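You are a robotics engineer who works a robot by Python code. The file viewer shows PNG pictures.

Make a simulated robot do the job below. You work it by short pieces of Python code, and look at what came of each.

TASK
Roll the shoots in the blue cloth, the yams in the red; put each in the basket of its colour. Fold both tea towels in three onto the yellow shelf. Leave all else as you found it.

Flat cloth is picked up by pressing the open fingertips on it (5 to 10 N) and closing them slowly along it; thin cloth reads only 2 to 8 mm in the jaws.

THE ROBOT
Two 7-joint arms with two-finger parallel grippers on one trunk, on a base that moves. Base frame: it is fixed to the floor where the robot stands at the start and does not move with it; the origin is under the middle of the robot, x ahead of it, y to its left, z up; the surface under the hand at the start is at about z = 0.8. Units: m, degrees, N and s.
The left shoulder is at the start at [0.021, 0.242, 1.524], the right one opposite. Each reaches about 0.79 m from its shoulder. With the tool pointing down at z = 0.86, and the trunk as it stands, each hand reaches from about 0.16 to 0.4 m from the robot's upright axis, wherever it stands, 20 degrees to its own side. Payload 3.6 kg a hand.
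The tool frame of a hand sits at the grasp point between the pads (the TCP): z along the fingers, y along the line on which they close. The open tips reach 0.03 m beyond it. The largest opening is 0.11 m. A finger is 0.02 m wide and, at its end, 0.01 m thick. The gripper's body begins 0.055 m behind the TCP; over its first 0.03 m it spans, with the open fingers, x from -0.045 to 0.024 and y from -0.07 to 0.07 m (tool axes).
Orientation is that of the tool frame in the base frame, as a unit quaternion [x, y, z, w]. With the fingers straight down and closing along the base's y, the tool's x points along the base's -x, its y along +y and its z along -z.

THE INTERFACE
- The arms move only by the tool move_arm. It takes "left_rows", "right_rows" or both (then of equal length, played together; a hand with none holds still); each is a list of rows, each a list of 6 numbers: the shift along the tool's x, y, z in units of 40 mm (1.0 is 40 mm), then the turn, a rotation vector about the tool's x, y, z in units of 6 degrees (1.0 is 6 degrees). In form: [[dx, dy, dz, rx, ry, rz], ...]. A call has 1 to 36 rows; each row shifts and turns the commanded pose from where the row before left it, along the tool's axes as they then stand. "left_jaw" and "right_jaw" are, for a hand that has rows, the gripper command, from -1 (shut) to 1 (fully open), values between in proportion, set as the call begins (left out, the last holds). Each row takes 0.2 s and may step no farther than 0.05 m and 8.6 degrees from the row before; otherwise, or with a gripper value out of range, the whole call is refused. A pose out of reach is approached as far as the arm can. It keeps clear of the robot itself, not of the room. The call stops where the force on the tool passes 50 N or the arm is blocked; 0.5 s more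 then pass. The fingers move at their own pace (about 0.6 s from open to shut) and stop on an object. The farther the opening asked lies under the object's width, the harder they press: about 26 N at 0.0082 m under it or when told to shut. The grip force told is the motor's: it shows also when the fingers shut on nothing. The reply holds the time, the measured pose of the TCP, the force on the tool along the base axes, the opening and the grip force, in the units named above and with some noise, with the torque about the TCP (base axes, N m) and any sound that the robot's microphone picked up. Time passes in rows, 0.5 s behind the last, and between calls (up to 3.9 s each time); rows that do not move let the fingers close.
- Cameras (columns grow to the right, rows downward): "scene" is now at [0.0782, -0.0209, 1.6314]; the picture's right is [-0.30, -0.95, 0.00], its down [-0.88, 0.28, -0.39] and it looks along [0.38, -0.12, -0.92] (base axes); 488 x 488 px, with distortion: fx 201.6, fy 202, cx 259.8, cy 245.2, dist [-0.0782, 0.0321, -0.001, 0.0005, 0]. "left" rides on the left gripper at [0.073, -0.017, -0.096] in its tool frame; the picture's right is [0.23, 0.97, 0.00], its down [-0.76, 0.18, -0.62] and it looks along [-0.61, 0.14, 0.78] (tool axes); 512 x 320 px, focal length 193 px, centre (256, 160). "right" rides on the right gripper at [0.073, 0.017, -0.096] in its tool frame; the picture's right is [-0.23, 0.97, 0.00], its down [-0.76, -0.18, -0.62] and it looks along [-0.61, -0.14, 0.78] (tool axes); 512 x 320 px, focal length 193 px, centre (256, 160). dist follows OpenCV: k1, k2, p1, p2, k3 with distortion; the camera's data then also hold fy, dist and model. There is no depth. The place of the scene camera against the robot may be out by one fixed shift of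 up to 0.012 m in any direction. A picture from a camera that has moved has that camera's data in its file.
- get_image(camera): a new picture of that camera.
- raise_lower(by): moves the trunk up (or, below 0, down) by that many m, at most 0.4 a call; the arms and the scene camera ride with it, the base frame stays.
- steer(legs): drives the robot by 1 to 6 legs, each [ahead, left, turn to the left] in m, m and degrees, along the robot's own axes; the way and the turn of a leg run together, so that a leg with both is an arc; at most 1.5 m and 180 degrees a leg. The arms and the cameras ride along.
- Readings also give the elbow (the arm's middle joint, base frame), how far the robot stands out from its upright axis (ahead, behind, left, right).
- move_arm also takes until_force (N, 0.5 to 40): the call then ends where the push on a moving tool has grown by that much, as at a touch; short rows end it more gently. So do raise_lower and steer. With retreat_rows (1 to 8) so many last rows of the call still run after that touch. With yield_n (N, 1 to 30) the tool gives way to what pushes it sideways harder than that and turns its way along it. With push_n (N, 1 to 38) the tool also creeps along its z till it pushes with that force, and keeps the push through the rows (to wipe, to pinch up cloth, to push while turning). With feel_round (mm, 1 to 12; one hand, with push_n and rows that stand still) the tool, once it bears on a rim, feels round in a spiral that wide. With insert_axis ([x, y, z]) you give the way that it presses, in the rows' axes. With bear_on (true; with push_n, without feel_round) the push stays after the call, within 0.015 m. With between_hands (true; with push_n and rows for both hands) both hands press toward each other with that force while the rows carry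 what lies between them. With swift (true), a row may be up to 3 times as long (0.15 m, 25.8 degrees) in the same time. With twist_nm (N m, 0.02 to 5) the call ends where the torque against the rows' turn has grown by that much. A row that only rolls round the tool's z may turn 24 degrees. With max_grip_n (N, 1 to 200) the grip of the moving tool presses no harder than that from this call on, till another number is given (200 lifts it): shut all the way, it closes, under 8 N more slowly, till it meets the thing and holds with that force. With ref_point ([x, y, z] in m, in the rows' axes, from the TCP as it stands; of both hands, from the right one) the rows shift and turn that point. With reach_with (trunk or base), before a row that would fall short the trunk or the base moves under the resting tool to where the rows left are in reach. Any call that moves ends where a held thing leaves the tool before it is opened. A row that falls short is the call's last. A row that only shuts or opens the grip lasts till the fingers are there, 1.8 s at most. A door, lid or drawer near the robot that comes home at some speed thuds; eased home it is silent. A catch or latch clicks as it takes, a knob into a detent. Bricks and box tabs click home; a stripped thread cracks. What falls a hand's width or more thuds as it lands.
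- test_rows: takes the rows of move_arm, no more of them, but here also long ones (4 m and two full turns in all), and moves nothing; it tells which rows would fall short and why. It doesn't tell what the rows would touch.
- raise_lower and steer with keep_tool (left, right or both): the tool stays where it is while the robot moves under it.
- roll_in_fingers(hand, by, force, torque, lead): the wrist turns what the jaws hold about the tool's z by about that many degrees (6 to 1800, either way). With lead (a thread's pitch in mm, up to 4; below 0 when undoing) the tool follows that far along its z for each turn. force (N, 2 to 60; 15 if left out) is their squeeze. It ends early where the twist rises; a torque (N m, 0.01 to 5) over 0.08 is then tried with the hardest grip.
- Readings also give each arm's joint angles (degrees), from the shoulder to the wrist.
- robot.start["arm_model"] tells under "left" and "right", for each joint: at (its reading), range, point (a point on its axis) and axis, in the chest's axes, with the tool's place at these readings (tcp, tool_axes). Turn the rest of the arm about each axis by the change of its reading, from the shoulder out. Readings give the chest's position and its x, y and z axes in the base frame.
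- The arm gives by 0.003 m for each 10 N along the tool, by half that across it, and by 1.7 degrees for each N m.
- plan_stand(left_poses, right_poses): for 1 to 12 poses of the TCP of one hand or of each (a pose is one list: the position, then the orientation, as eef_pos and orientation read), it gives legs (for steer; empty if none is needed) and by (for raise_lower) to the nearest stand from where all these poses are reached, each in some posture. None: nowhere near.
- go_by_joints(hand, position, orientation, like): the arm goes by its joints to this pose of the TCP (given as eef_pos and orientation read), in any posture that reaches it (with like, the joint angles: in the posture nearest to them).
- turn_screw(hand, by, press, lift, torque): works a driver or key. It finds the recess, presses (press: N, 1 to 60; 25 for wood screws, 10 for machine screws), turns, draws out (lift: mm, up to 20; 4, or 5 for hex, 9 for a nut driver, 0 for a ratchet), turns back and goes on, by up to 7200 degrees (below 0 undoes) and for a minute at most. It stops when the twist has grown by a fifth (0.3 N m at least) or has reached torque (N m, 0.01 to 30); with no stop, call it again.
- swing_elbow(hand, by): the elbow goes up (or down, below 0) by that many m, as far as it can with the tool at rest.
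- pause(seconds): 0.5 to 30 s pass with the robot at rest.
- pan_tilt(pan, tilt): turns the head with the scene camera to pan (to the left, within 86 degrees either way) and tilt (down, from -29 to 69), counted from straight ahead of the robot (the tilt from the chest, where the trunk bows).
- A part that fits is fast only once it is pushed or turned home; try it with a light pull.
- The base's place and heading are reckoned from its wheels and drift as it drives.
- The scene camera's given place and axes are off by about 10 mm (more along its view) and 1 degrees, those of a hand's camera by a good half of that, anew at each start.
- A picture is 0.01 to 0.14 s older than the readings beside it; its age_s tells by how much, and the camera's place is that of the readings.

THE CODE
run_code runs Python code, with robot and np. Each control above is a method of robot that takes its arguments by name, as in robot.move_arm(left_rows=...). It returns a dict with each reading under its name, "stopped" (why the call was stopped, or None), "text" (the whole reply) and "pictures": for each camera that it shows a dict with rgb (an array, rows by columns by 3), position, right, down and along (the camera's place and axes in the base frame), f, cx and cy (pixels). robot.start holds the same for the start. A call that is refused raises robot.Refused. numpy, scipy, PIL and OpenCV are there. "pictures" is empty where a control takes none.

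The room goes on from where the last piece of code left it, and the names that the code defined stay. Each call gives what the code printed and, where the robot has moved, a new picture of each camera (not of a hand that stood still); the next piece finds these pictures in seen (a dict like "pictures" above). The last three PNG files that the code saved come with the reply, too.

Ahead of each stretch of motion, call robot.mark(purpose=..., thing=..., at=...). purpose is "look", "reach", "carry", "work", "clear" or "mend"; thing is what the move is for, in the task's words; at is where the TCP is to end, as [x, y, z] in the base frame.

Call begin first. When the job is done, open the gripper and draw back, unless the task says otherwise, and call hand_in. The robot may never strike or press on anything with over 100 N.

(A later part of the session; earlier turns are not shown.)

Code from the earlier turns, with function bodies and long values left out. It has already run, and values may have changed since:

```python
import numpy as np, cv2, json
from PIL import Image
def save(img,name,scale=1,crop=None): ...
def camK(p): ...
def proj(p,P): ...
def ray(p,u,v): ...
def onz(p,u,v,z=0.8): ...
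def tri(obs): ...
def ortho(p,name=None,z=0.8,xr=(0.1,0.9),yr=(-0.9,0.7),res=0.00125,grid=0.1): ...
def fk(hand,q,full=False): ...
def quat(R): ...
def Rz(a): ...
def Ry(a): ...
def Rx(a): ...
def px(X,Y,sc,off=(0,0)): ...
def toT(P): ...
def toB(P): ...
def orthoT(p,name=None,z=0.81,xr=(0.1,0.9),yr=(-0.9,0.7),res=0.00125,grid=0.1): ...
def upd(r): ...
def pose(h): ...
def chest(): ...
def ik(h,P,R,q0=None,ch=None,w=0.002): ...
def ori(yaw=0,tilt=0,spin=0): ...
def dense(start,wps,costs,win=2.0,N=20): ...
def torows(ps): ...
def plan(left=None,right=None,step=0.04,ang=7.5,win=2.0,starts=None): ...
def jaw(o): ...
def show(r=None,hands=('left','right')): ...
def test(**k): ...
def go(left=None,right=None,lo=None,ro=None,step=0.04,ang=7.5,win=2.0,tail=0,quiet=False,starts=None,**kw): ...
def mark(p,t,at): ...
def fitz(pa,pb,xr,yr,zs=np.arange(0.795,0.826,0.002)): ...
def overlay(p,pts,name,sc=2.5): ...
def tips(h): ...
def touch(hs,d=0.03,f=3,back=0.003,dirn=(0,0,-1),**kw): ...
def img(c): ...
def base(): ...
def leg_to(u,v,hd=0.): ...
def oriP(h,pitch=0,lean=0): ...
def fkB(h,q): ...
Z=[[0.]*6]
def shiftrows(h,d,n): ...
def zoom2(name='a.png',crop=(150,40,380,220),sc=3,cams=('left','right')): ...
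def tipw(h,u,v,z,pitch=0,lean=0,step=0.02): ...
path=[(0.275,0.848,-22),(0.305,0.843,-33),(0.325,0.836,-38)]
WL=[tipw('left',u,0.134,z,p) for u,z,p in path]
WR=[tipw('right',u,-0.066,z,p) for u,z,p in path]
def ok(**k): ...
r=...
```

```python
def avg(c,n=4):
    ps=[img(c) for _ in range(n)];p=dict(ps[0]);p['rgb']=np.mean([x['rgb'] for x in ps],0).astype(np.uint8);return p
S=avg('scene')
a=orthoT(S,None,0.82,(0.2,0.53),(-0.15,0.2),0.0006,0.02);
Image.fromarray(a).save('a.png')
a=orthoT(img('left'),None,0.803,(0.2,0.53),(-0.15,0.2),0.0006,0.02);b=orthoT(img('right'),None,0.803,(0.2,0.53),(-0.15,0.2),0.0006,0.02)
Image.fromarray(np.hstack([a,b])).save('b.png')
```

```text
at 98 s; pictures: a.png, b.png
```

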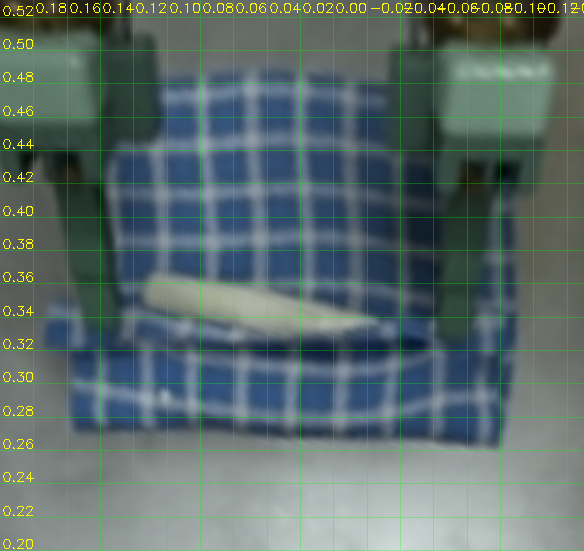

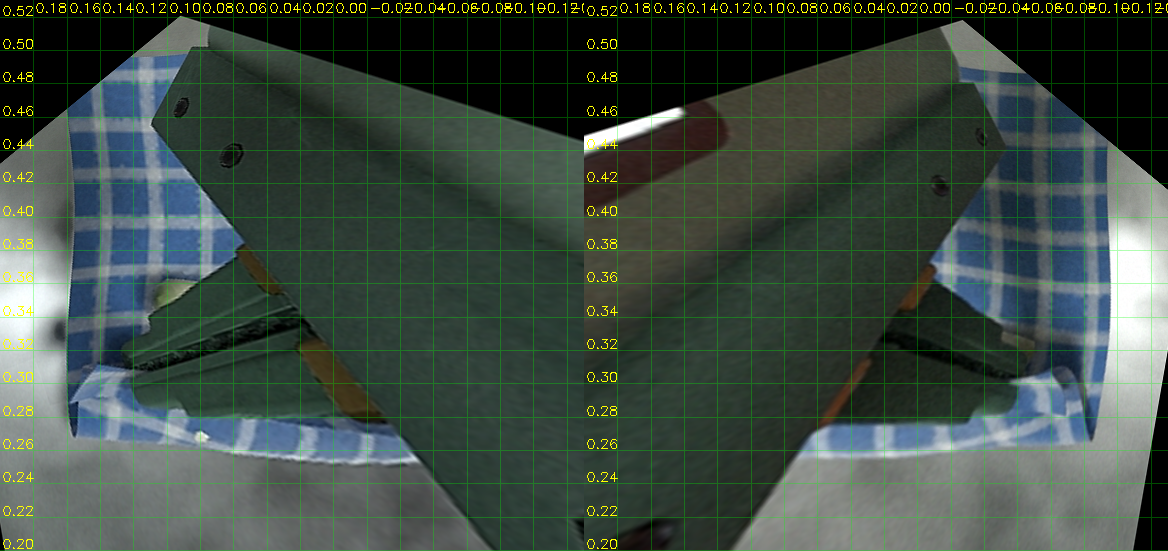

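```python
WL=[tipw('left',0.346,0.134,0.834,-33,step=0.012)];WR=[tipw('right',0.340,-0.066,0.832,-33,step=0.012)]
r=go(left=WL,right=WR,ang=5)
mark('clear','the blue cloth',(0.42,-0.066,0.89))
WL=[tipw('left',0.350,0.134,0.834,-33,step=0.003),tipw('left',0.385,0.134,0.832,-22,step=0.015),tipw('left',0.43,0.134,0.865,-5,step=0.03)]
WR=[tipw('right',0.344,-0.066,0.832,-33,step=0.003),tipw('right',0.38,-0.066,0.830,-22,step=0.015),tipw('right',0.43,-0.066,0.865,-5,step=0.03)]
if ok(left=WL,right=WR):
    r=go(left=WL,right=WR,lo=0.026,ro=0.026)
    save(avg('scene')['rgb'],'b.png',6,(160,160,310,310))
```

```text
left T [0.3622 0.1339 0.8592] z [-0.55  0.   -0.84] y [ 0.84  0.   -0.55] open 0.002 grip 25.5 F [-1.5 -0.1 -1.4] q [78, 9, -105, 50, 145, -110, -15] elb [0.26 0.29 1.14]
right T [ 0.3566 -0.0659  0.8561] z [-0.54 -0.01 -0.84] y [-0.84  0.    0.54] open 0.002 grip 26.1 F [-0.3  1.1 -0.7] q [76, 9, -102, 52, 142, -111, -13] elb [ 0.25 -0.23  1.13]
t 99.6 stopped None ["left joints allow a turn about the tool's z of: [190.0, -200.0]", "right joints allow a turn about the tool's z of: [200.0, -190.0]"]
left T [0.4333 0.1339 0.895 ] z [-0.09 -0.   -1.  ] y [ 1.   -0.   -0.09] open 0.026 grip 0.0 F [-0.7  0.   0. ] q [87, 16, -106, 68, 118, -86, -13] elb [0.26 0.33 1.18]
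right T [ 0.4333 -0.0661  0.8952] z [-0.09  0.   -1.  ] y [-1.   -0.    0.09] open 0.026 grip 0.0 F [-0.3  0.5 -0.4] q [84, 16, -100, 67, 116, -91, -11] elb [ 0.26 -0.27  1.17]
t 101.8 stopped None ["left joints allow a turn about the tool's z of: [160.0, -200.0]", "right joints allow a turn about the tool's z of: [200.0, -160.0]"]
at 102 s; pictures: scene, right, left, b.png
```

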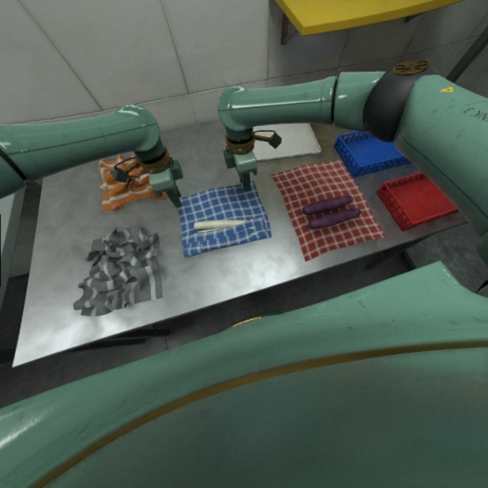

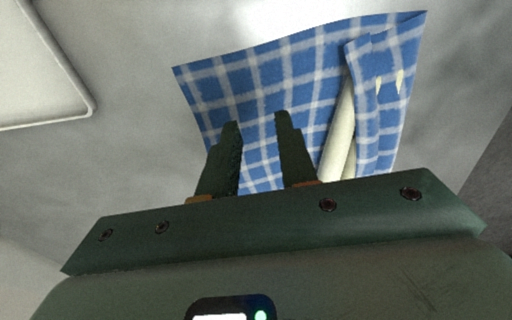

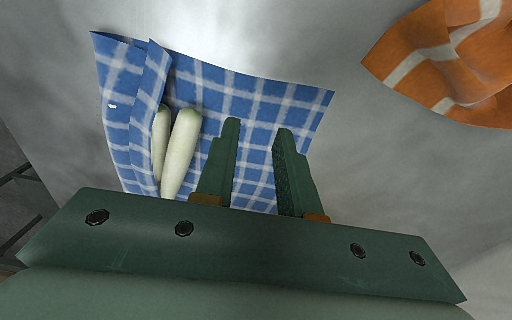

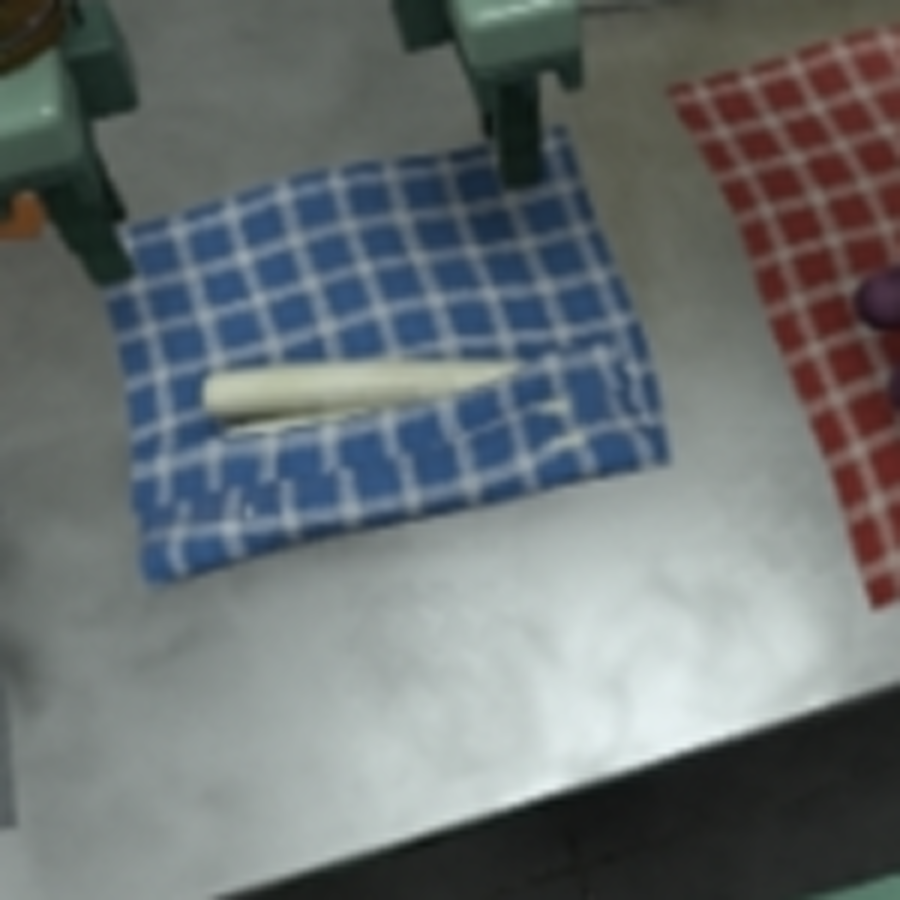

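```python
L=avg('left');R_=avg('right')
save(L['rgb'],'a.png',5,(70,15,290,215));save(R_['rgb'],'b.png',5,(260,0,450,195))
a=orthoT(L,None,0.82,(0.22,0.53),(-0.15,0.2),0.0006,0.02);b=orthoT(R_,None,0.82,(0.22,0.53),(-0.15,0.2),0.0006,0.02)
Image.fromarray(np.hstack([a,b])).save('c.png')
```

```text
at 102 s; pictures: a.png, b.png, c.png
```

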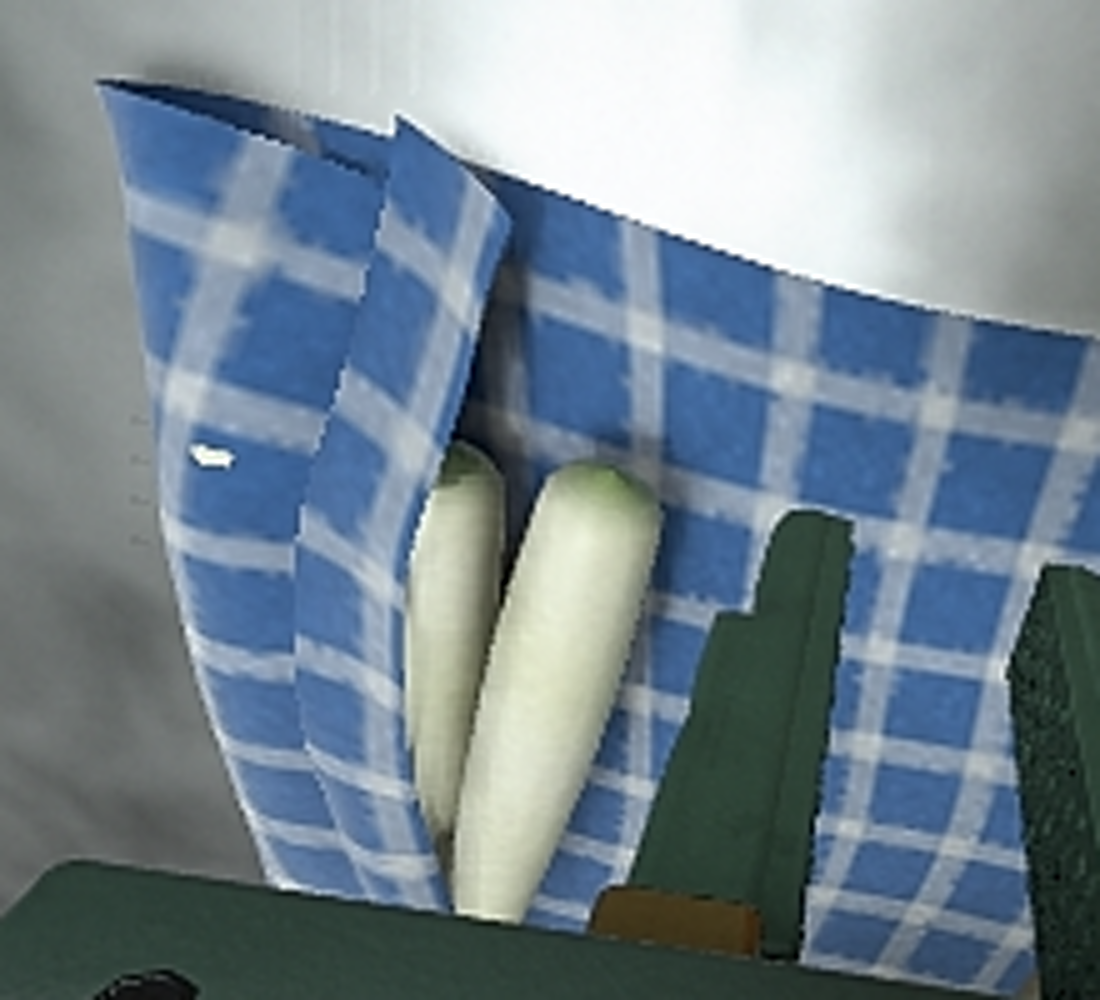

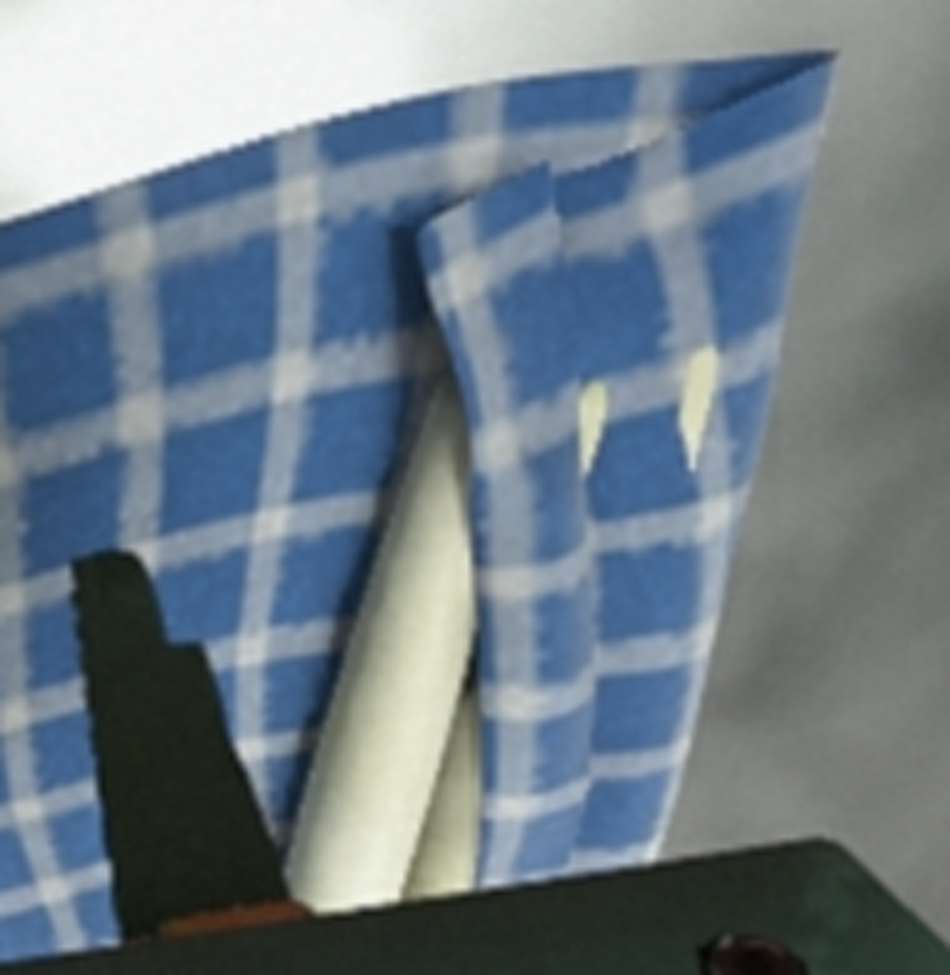

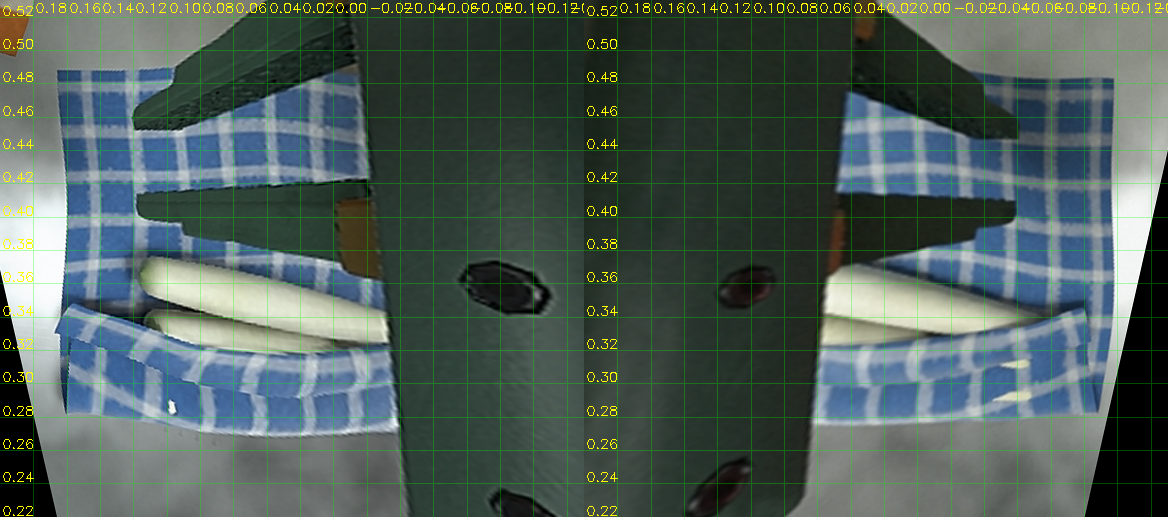

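```python
R0_=ori(0,0)
mark('mend','the blue cloth',(0.28,0.03,0.872))
WL=[((0.47,0.20,0.905),R0_),((0.47,0.20,0.905),R0_)];WR=[((0.30,0.02,0.895),ori(10,0)),((0.275,0.03,0.875),R0_)]
if ok(left=WL,right=WR):
    r=go(left=WL,right=WR,ro=0.07,lo=0.036)
    Rn=avg('right');save(Rn['rgb'],'a.png',3,(80,0,440,220))
```

```text
left T [0.4705 0.2    0.9051] z [-0.    0.01 -1.  ] y [-0.    1.    0.01] open 0.036 grip 0.1 F [-0.4 -0.4  0.2] q [94, 21, -117, 66, 121, -76, 65] elb [0.26 0.36 1.22]
right T [0.2736 0.0306 0.8745] z [ 0. -0. -1.] y [ 0.  1. -0.] open 0.0703 grip 0.1 F [ 0.   0.4 -0.3] q [92, 7, -119, 100, 100, -73, 117] elb [ 0.27 -0.22  1.2 ]
t 105.6 stopped None ["left joints allow a turn about the tool's z of: [240.0, -120.0]", "right joints allow a turn about the tool's z of: [70.0, -290.0]"]
at 106 s; pictures: scene, right, left, a.png
```

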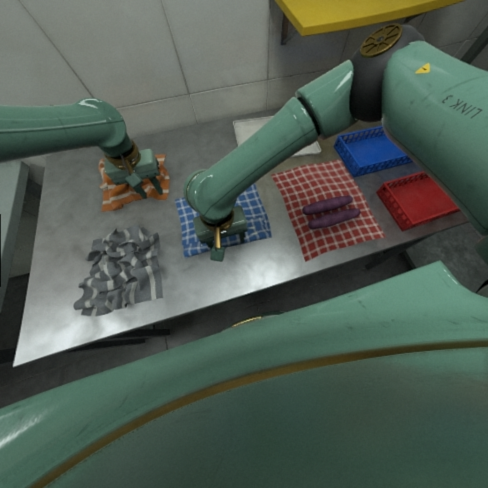

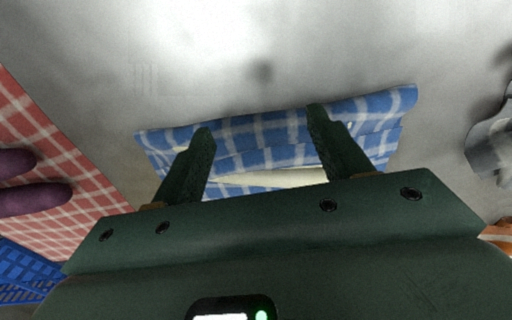

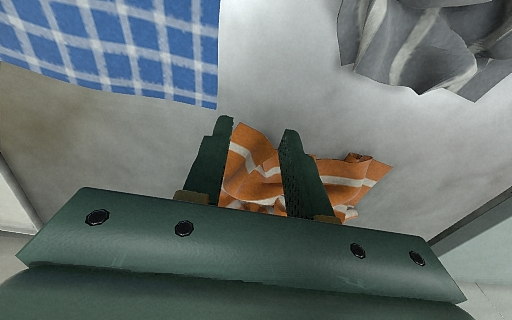

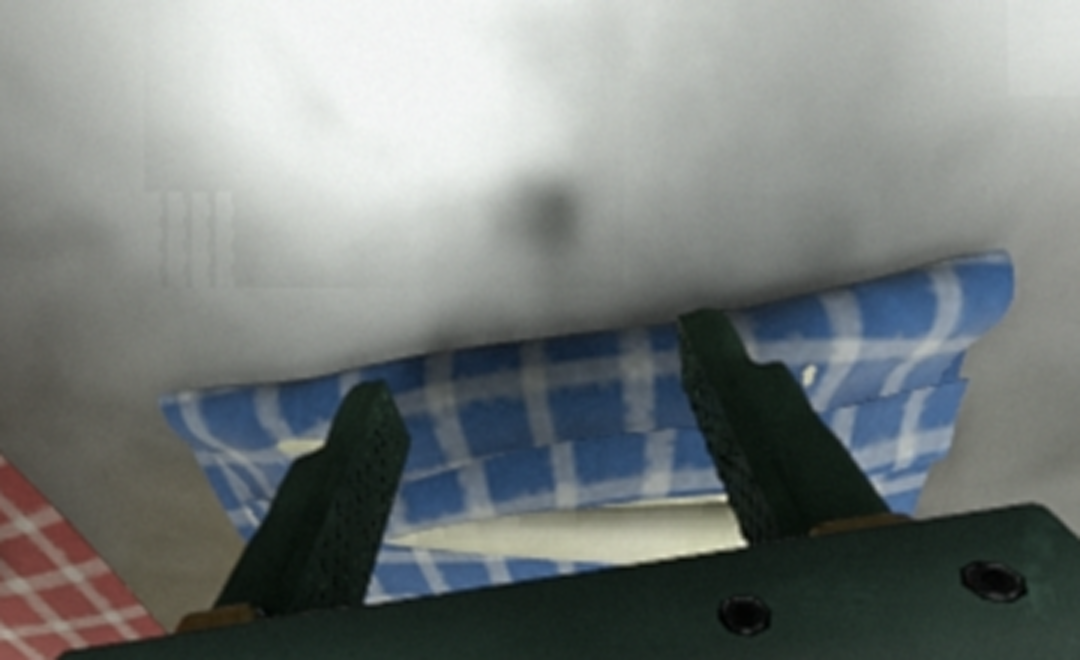

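```python
for a,b,c_ in[((661,430),(296,660),(578,868)),((564,442),(308,755),(588,797)),((473,464),(326,835),(592,708))]:
    X,e=tri([(Rn,*px(*a,3,(80,0))),(L,*px(*b,5,(70,15))),(R_,*px(*c_,5,(260,0)))]);print(toT(X).round(4),e)
    X,e=tri([(Rn,*px(*a,3,(80,0))),(R_,*px(*c_,5,(260,0)))]);print('   ',toT(X).round(4),e)
# stripe crossings on the layer below
for a,b in[((640,365),(215,660)),((538,380),(245,752)),((447,398),(275,825))]:
    X,e=tri([(Rn,*px(*a,3,(80,0))),(L,*px(*b,5,(70,15)))]);print('low',toT(X).round(4),e)
```

```text
[0.3001 0.058  0.8266] [0.0055, 0.0025, 0.0046]
    [0.3    0.0601 0.824 ] [0.0046, 0.0046]
[0.3001 0.0311 0.8272] [0.0036, 0.0035, 0.0028]
    [0.3006 0.0331 0.8235] [0.0018, 0.0018]
[0.302  0.0036 0.8275] [0.0021, 0.004, 0.0035]
    [0.3035 0.0045 0.8237] [0.0002, 0.0002]
low [0.281  0.0561 0.8294] [0.0045, 0.0045]
low [0.2807 0.0278 0.8273] [0.0048, 0.0048]
low [2.818e-01 6.000e-04 8.248e-01] [0.0046, 0.0046]
at 106 s; pictures: none, as the robot has not moved
```

```python
mark('mend','the blue cloth',(0.307,0.03,0.857))
r=go(right=[((0.307,0.03,0.872),R0_,0.03),((0.307,0.03,0.862),R0_,0.015)],ro=0.044)
r=upd(robot.move_arm(right_rows=Z*4,push_n=3));show(r,['right'])
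save(img('right')['rgb'],'a.png',3,(80,0,440,220))
```

```text
right T [0.308  0.0301 0.8615] z [-0.01  0.   -1.  ] y [-0.  1.  0.] open 0.0442 grip 0.0 F [ 0.2  0.  -0.3] q [89, 7, -118, 91, 102, -73, 108] elb [ 0.27 -0.22  1.19]
t 106.7 stopped None ["right joints allow a turn about the tool's z of: [80.0, -280.0]"]
right T [0.3084 0.0297 0.8578] z [-0.01  0.   -1.  ] y [-0.  1.  0.] open 0.0442 grip 0.8 F [0.  0.4 0.5] q [88, 6, -118, 90, 102, -72, 108] elb [ 0.27 -0.22  1.19]
t 107.8 stopped None ["right joints allow a turn about the tool's z of: [80.0, -280.0]"]
at 108 s; pictures: scene, right, a.png
```

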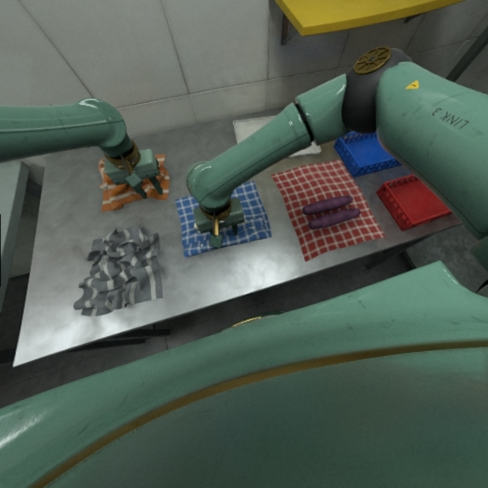

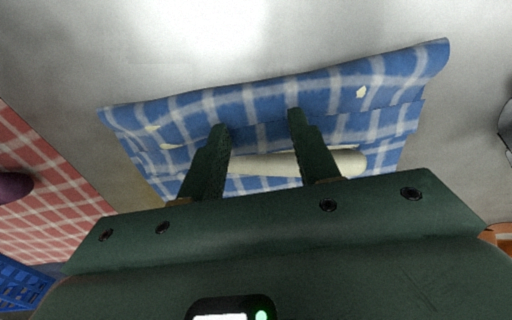

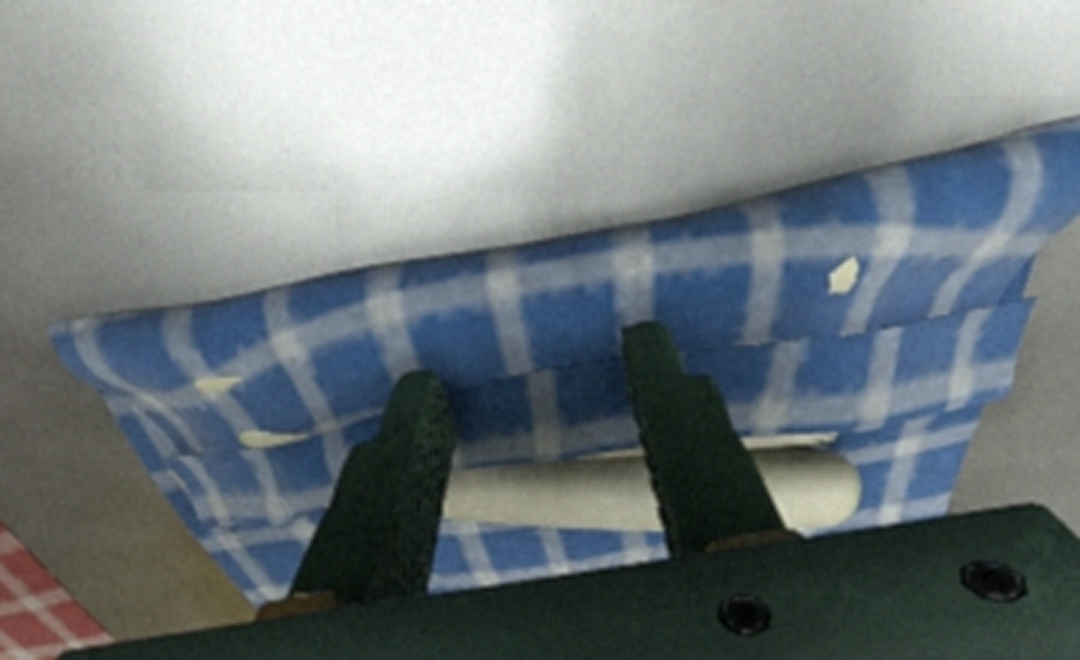

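```python
r=upd(robot.move_arm(right_rows=shiftrows('right',(0.003,0,0),2)+Z*3,push_n=3.5));show(r,['right'])
r=upd(robot.move_arm(right_rows=Z*6,right_jaw=-1,push_n=3.5,max_grip_n=20));show(r,['right'])
save(img('right')['rgb'],'a.png',3,(80,0,440,220))
r=go(right=[((0.318,0.03,0.875),R0_,0.01)])
save(img('right')['rgb'],'b.png',3,(80,0,440,220))
```

```text
right T [0.3109 0.0303 0.8571] z [-0.01  0.01 -1.  ] y [-0.    1.    0.01] open 0.0442 grip 0.1 F [-0.4  0.6  3.7] q [88, 6, -118, 90, 102, -72, 107] elb [ 0.27 -0.22  1.19]
t 109.0 stopped None ["right joints allow a turn about the tool's z of: [80.0, -280.0]"]
right T [0.311  0.0298 0.8575] z [-0.    0.01 -1.  ] y [-0.    1.    0.01] open 0.0029 grip 25.7 F [-0.4  0.9  3.7] q [88, 7, -118, 90, 102, -72, 107] elb [ 0.27 -0.22  1.19]
t 111.8 stopped None ["right joints allow a turn about the tool's z of: [80.0, -280.0]"]
right T [0.3183 0.0295 0.8742] z [-0.   -0.01 -1.  ] y [-0.    1.   -0.01] open 0.0028 grip 25.3 F [-0.2  0.4 -0.7] q [90, 7, -117, 90, 105, -74, 107] elb [ 0.27 -0.22  1.2 ]
t 112.9 stopped None ["right joints allow a turn about the tool's z of: [80.0, -280.0]"]
at 113 s; pictures: scene, right, a.png, b.png
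```

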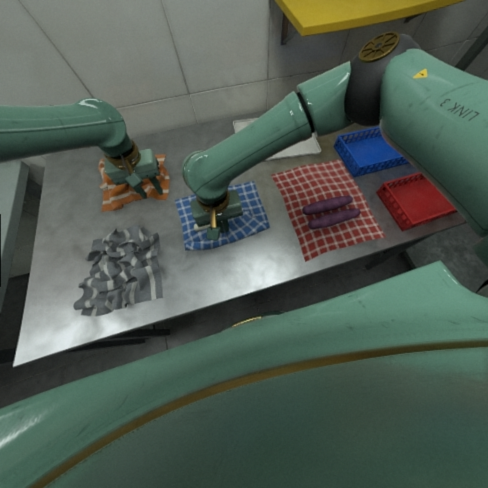

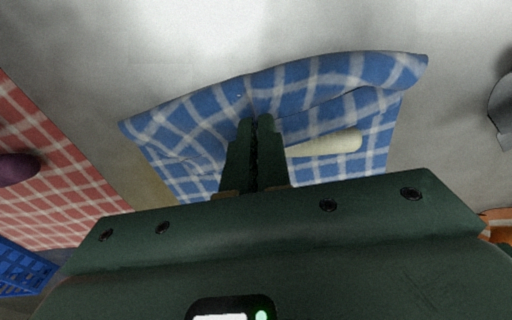

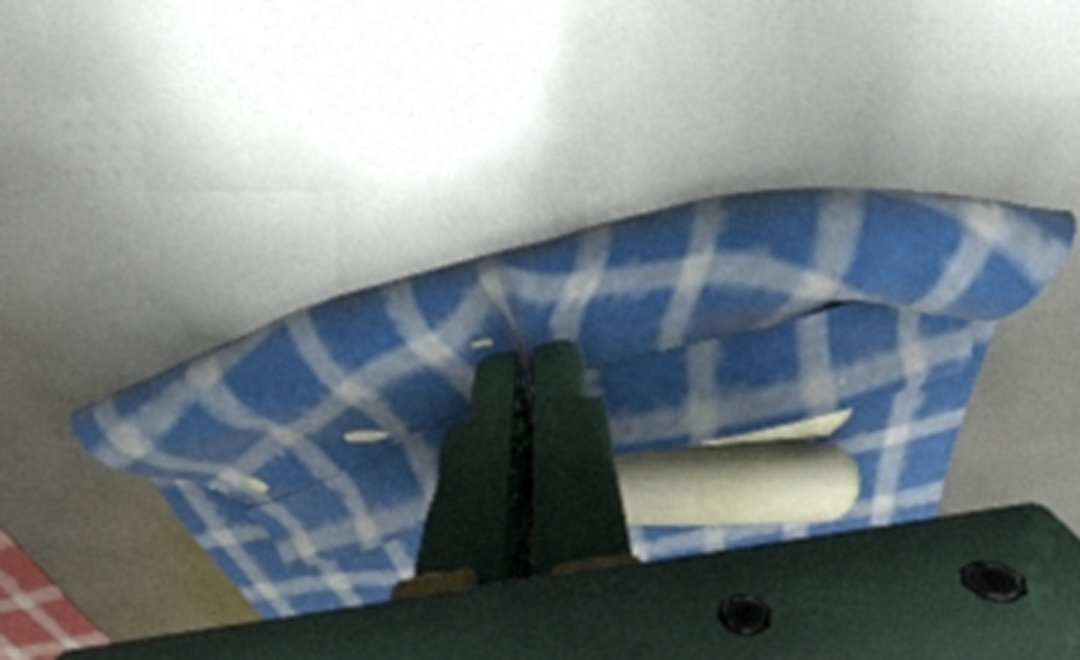

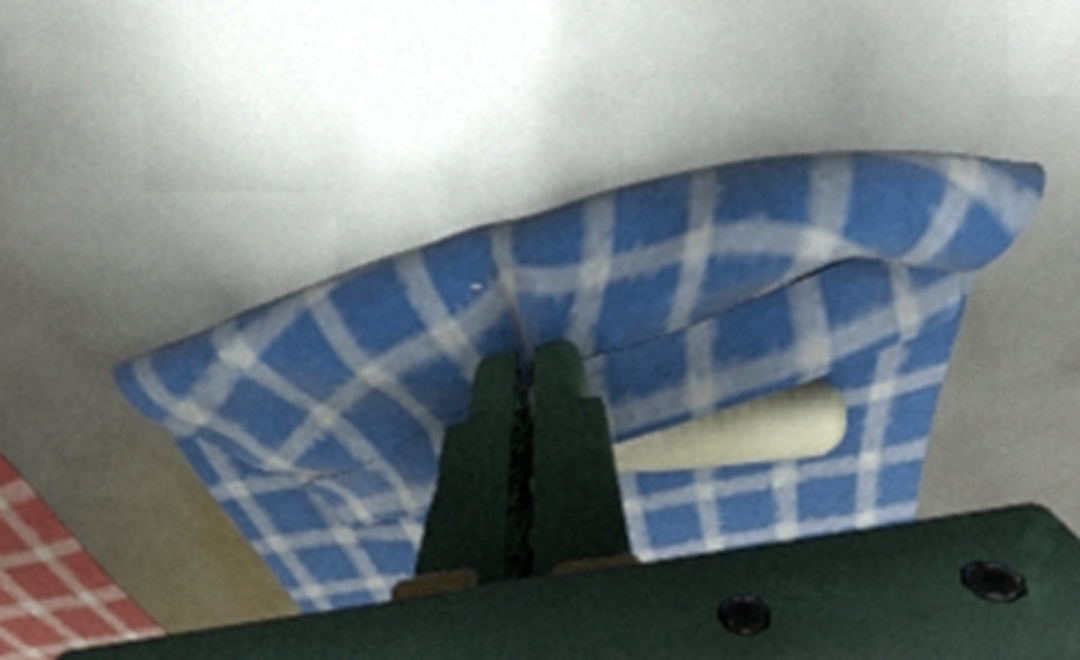

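```python
mark('work','the blue cloth',(0.35,0.03,0.862))
r=go(right=[((0.335,0.03,0.872),R0_,0.01),((0.352,0.03,0.863),R0_,0.01)])
save(img('right')['rgb'],'a.png',3,(80,0,440,220))
mark('clear','the blue cloth',(0.43,-0.06,0.89))
r=go(right=[((0.352,0.03,0.863),R0_)],ro=0.044,win=1,tail=1,quiet=True)
r=go(right=[((0.36,0.03,0.895),R0_,0.02),((0.44,-0.07,0.90),R0_)])
save(avg('right')['rgb'],'b.png',2.5)
save(avg('scene')['rgb'],'c.png',6,(160,160,310,310))
```

```text
right T [0.3512 0.0306 0.8629] z [ 0.01  0.   -1.  ] y [-0.  1.  0.] open 0.0028 grip 26.2 F [-0.4  0.2  0.1] q [88, 5, -115, 81, 106, -74, 99] elb [ 0.27 -0.21  1.19]
t 114.6 stopped None ["right joints allow a turn about the tool's z of: [90.0, -270.0]"]
right T [ 0.4394 -0.0707  0.9001] z [-0. -0. -1.] y [ 0.01  1.   -0.  ] open 0.044 grip 0.0 F [-0.   0.2 -0.1] q [90, 17, -110, 72, 114, -80, 79] elb [ 0.27 -0.27  1.2 ]
t 117.2 stopped None ["right joints allow a turn about the tool's z of: [110.0, -250.0]"]
at 117 s; pictures: scene, right, a.png, b.png, c.png
```

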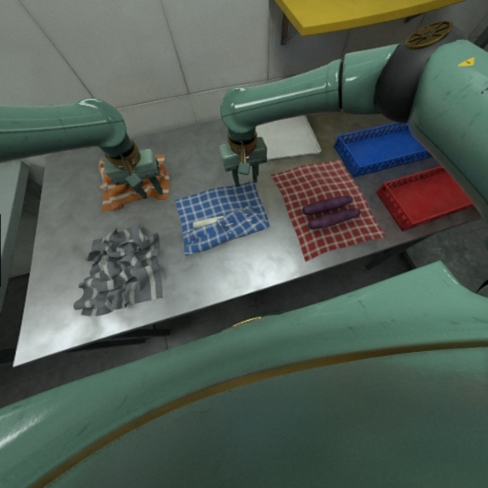

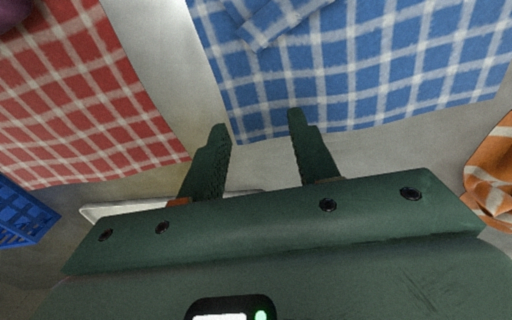

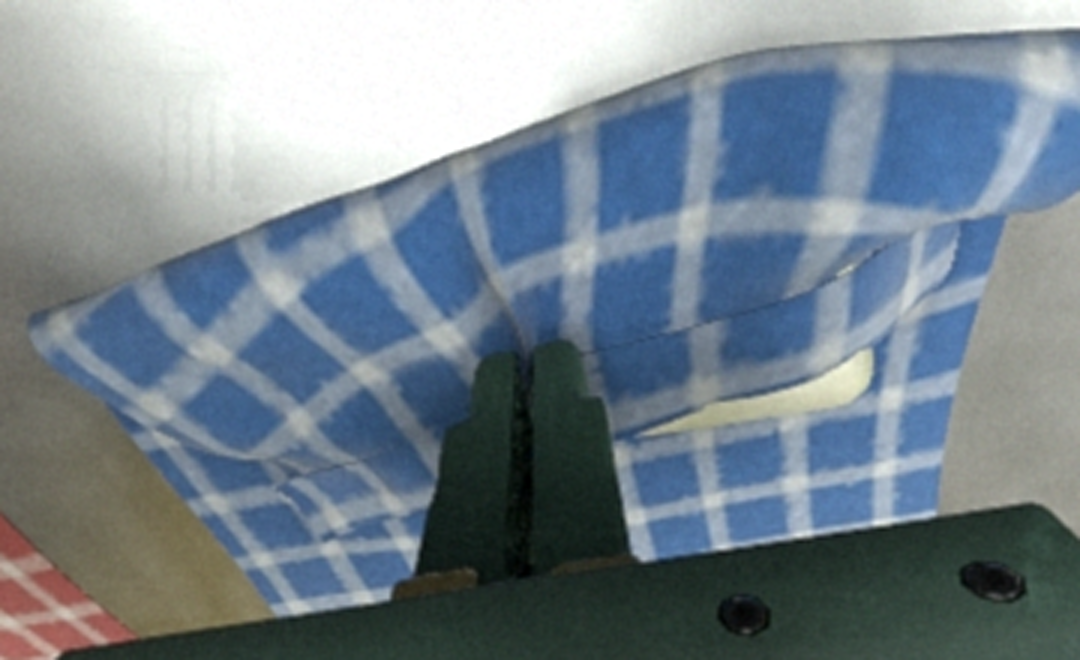

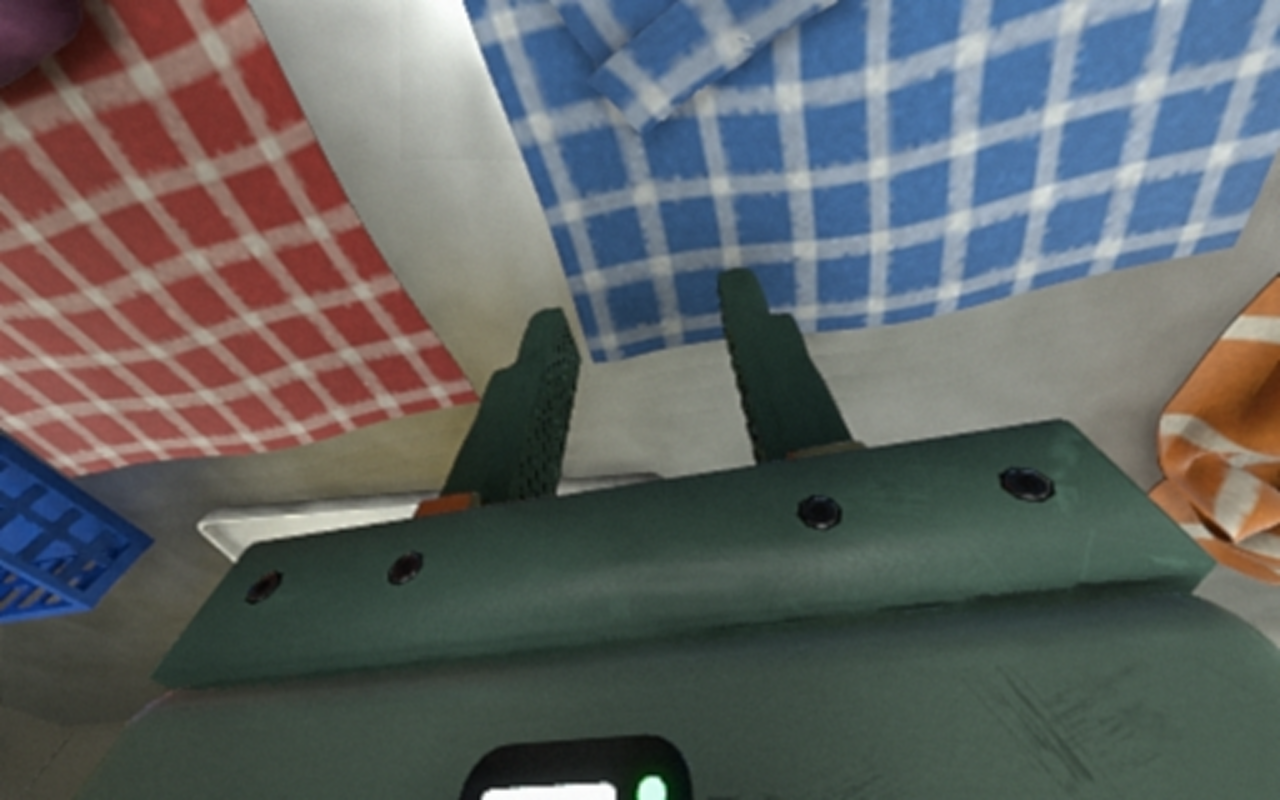

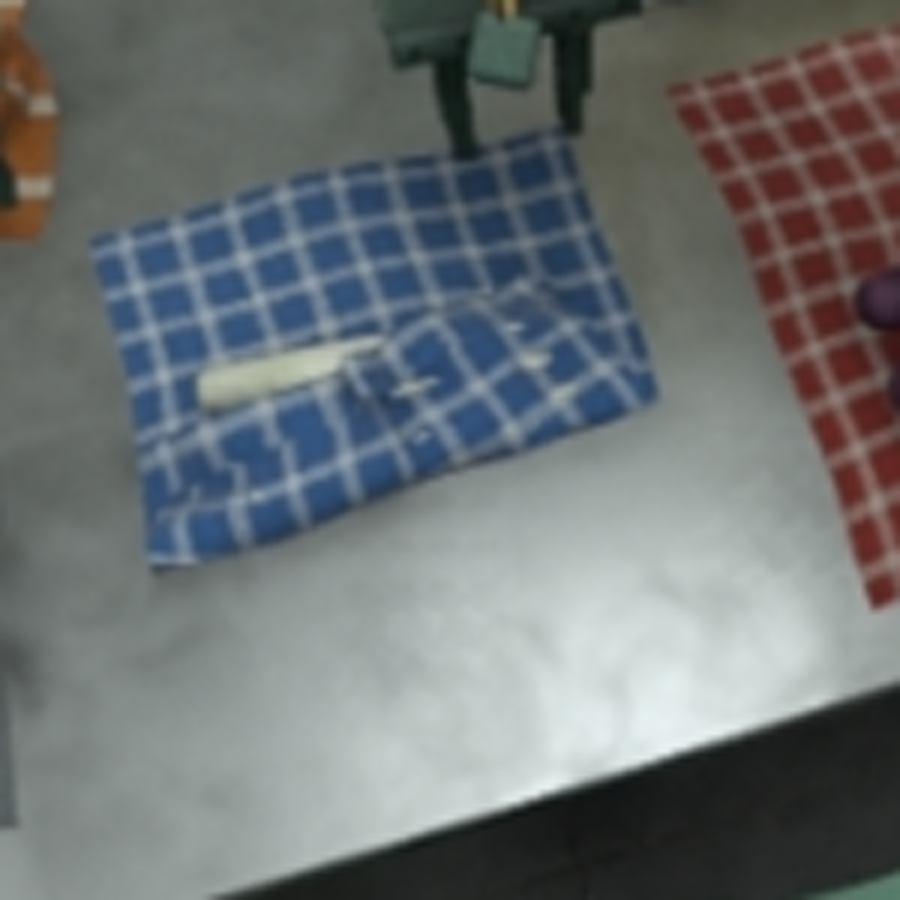

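```python
S=avg('scene')
a=orthoT(S,None,0.822,(0.24,0.53),(-0.14,0.2),0.0005,0.02);b=orthoT(img('right'),None,0.803,(0.24,0.53),(-0.14,0.2),0.0005,0.02)
c_=orthoT(img('left'),None,0.803,(0.24,0.53),(-0.14,0.2),0.0005,0.02)
Image.fromarray(a).save('a.png');Image.fromarray(np.hstack([c_,b])).save('b.png')
```

```text
at 117 s; pictures: a.png, b.png
```

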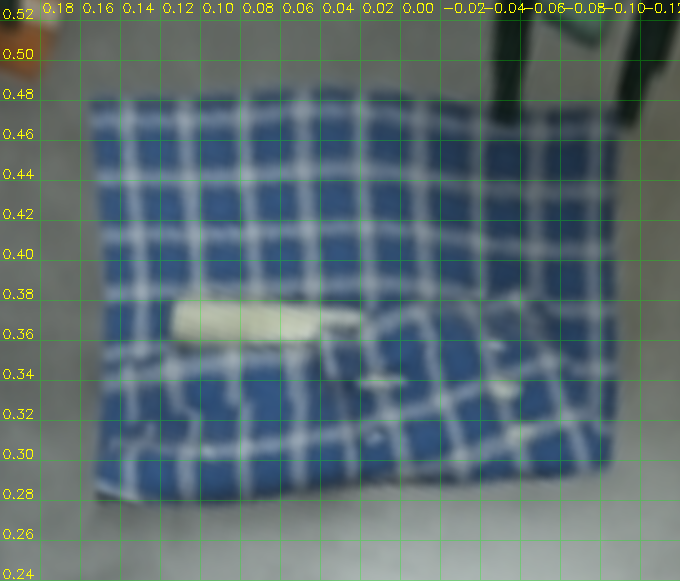

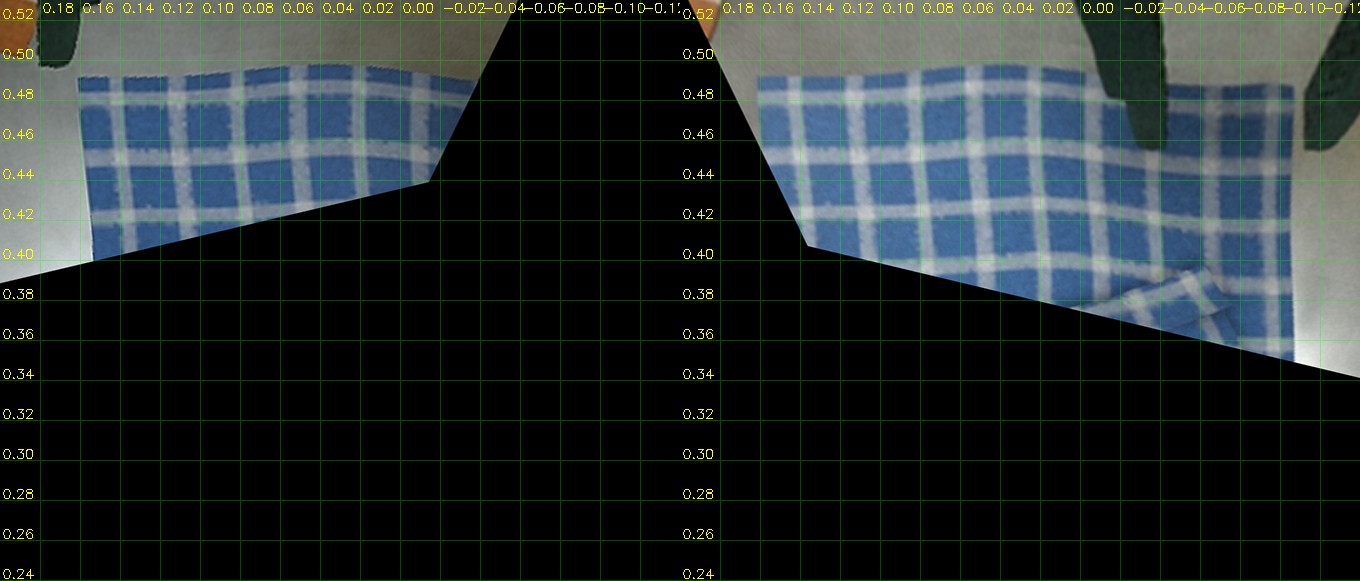

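```python
ims=[]
for h in('left','right'):
    p=avg(h);overlay(p,tips(h),'t.png',6);ims.append(np.array(Image.open('t.png'))[90*6:190*6,200*6:315*6])
    print(h,[proj(p,x).round(1).tolist() for x in tips(h)])
Image.fromarray(np.hstack(ims)).save('a.png')
```

```text
left [[230.4, 139.7], [217.5, 137.1], [275.0, 148.4], [286.9, 150.7], [234.6, 116.5], [220.5, 113.5], [282.8, 126.7], [295.6, 129.5]]
right [[232.6, 150.1], [220.8, 152.3], [287.5, 139.6], [300.6, 137.0], [224.5, 128.5], [211.7, 131.2], [283.8, 116.1], [298.1, 113.1]]
at 117 s; pictures: a.png
```

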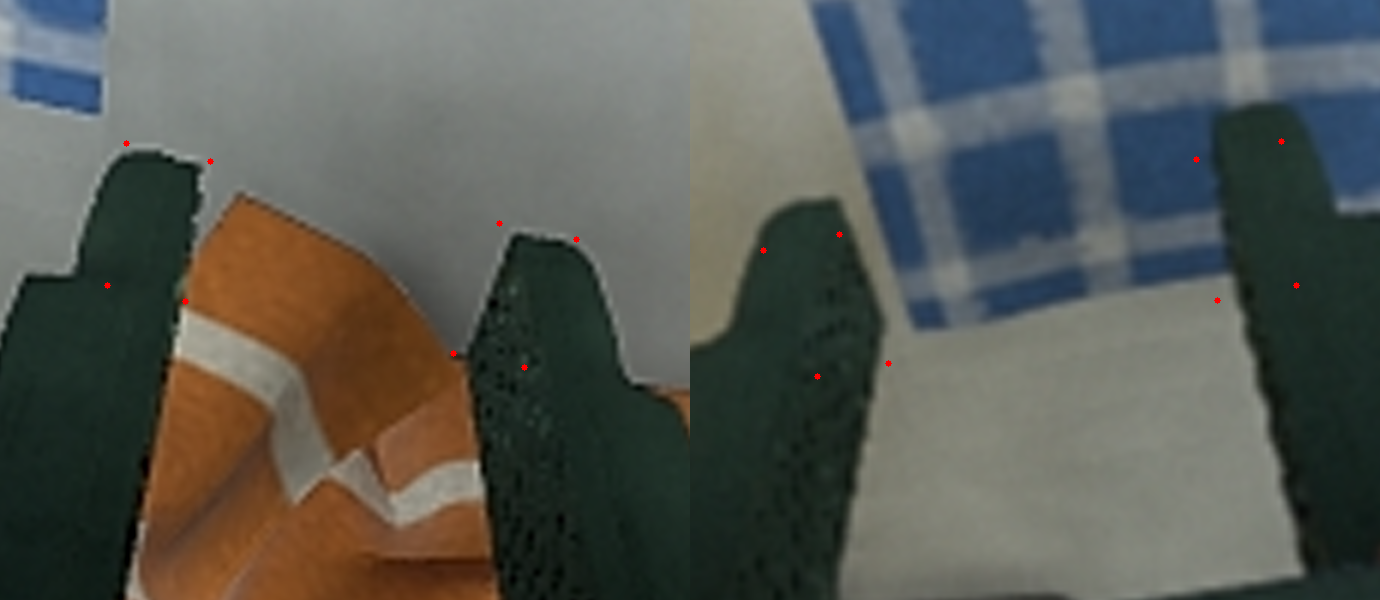

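```python
_img0=lambda c: robot.get_image(camera=c)['pictures'][c]
def fixcam(c,p):
    p=dict(p)
    if c=='right': p['position']=np.array(p['position'])+0.005*np.array(p['down'])-0.0009*np.array(p['right'])
    return p
def img(c): return fixcam(c,_img0(c))
mark('reach','the blue cloth',(0.485,-0.072,0.831))
WL=[((0.485,0.132,0.885),R0_),((0.485,0.130,0.837),R0_,0.02)];WR=[((0.485,-0.072,0.885),R0_),((0.485,-0.072,0.837),R0_,0.02)]
assert ok(left=WL,right=WR)
r=go(left=WL,right=WR,lo=0.028,ro=0.028)
mark('work','the blue cloth',(0.485,-0.07,0.831))
r=upd(robot.move_arm(left_rows=Z*5,right_rows=Z*5,push_n=7));show(r)
zoom2('a.png')
r=upd(robot.move_arm(left_rows=shiftrows('left',(0,-0.005,0),3)+Z*3,right_rows=shiftrows('right',(0,0.005,0),3)+Z*3,left_jaw=-1,right_jaw=-1,push_n=7,max_grip_n=20));show(r)
zoom2('b.png')
```

```text
left T [0.4844 0.1294 0.8374] z [ 0.01  0.   -1.  ] y [-0.  1.  0.] open 0.028 grip 0.1 F [-0.7 -0.3  0.7] q [82, 4, -114, 42, 119, -74, 60] elb [0.26 0.27 1.16]
right T [ 0.4855 -0.0721  0.8371] z [ 0.  0. -1.] y [-0.  1.  0.] open 0.0279 grip 0.0 F [-0.1  0.3 -0.1] q [79, 6, -106, 42, 113, -78, 60] elb [ 0.26 -0.21  1.14]
t 119.8 stopped None ["left joints allow a turn about the tool's z of: [230.0, -120.0]", "right joints allow a turn about the tool's z of: [120.0, -230.0]"]
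left T [0.4837 0.1297 0.8303] z [ 0.01  0.   -1.  ] y [-0.  1.  0.] open 0.028 grip 0.1 F [-1.2  0.3  9.1] q [80, 3, -113, 40, 119, -74, 58] elb [0.26 0.26 1.15]
right T [ 0.4855 -0.0716  0.8316] z [ 0.01  0.   -1.  ] y [-0.  1.  0.] open 0.0279 grip 0.0 F [0.9 0.9 5.6] q [78, 5, -105, 40, 113, -77, 59] elb [ 0.26 -0.21  1.14]
t 120.9 stopped None ["left joints allow a turn about the tool's z of: [230.0, -120.0]", "right joints allow a turn about the tool's z of: [120.0, -230.0]"]
left T [0.4838 0.1246 0.8304] z [ 0.01 -0.   -1.  ] y [ 0.  1. -0.] open 0.0015 grip 23.4 F [0.6 0.2 8. ] q [80, 3, -113, 39, 119, -74, 58] elb [0.26 0.26 1.15]
right T [ 0.4853 -0.0667  0.8315] z [ 0.01  0.   -1.  ] y [-0.01  1.    0.  ] open 0.0 grip 19.8 F [-0.3 -0.5  7.2] q [78, 4, -105, 39, 112, -77, 59] elb [ 0.26 -0.2   1.14]
t 122.3 stopped None ["left joints allow a turn about the tool's z of: [230.0, -120.0]", "right joints allow a turn about the tool's z of: [120.0, -230.0]"]
at 122 s; pictures: scene, right, left, a.png, b.png
```

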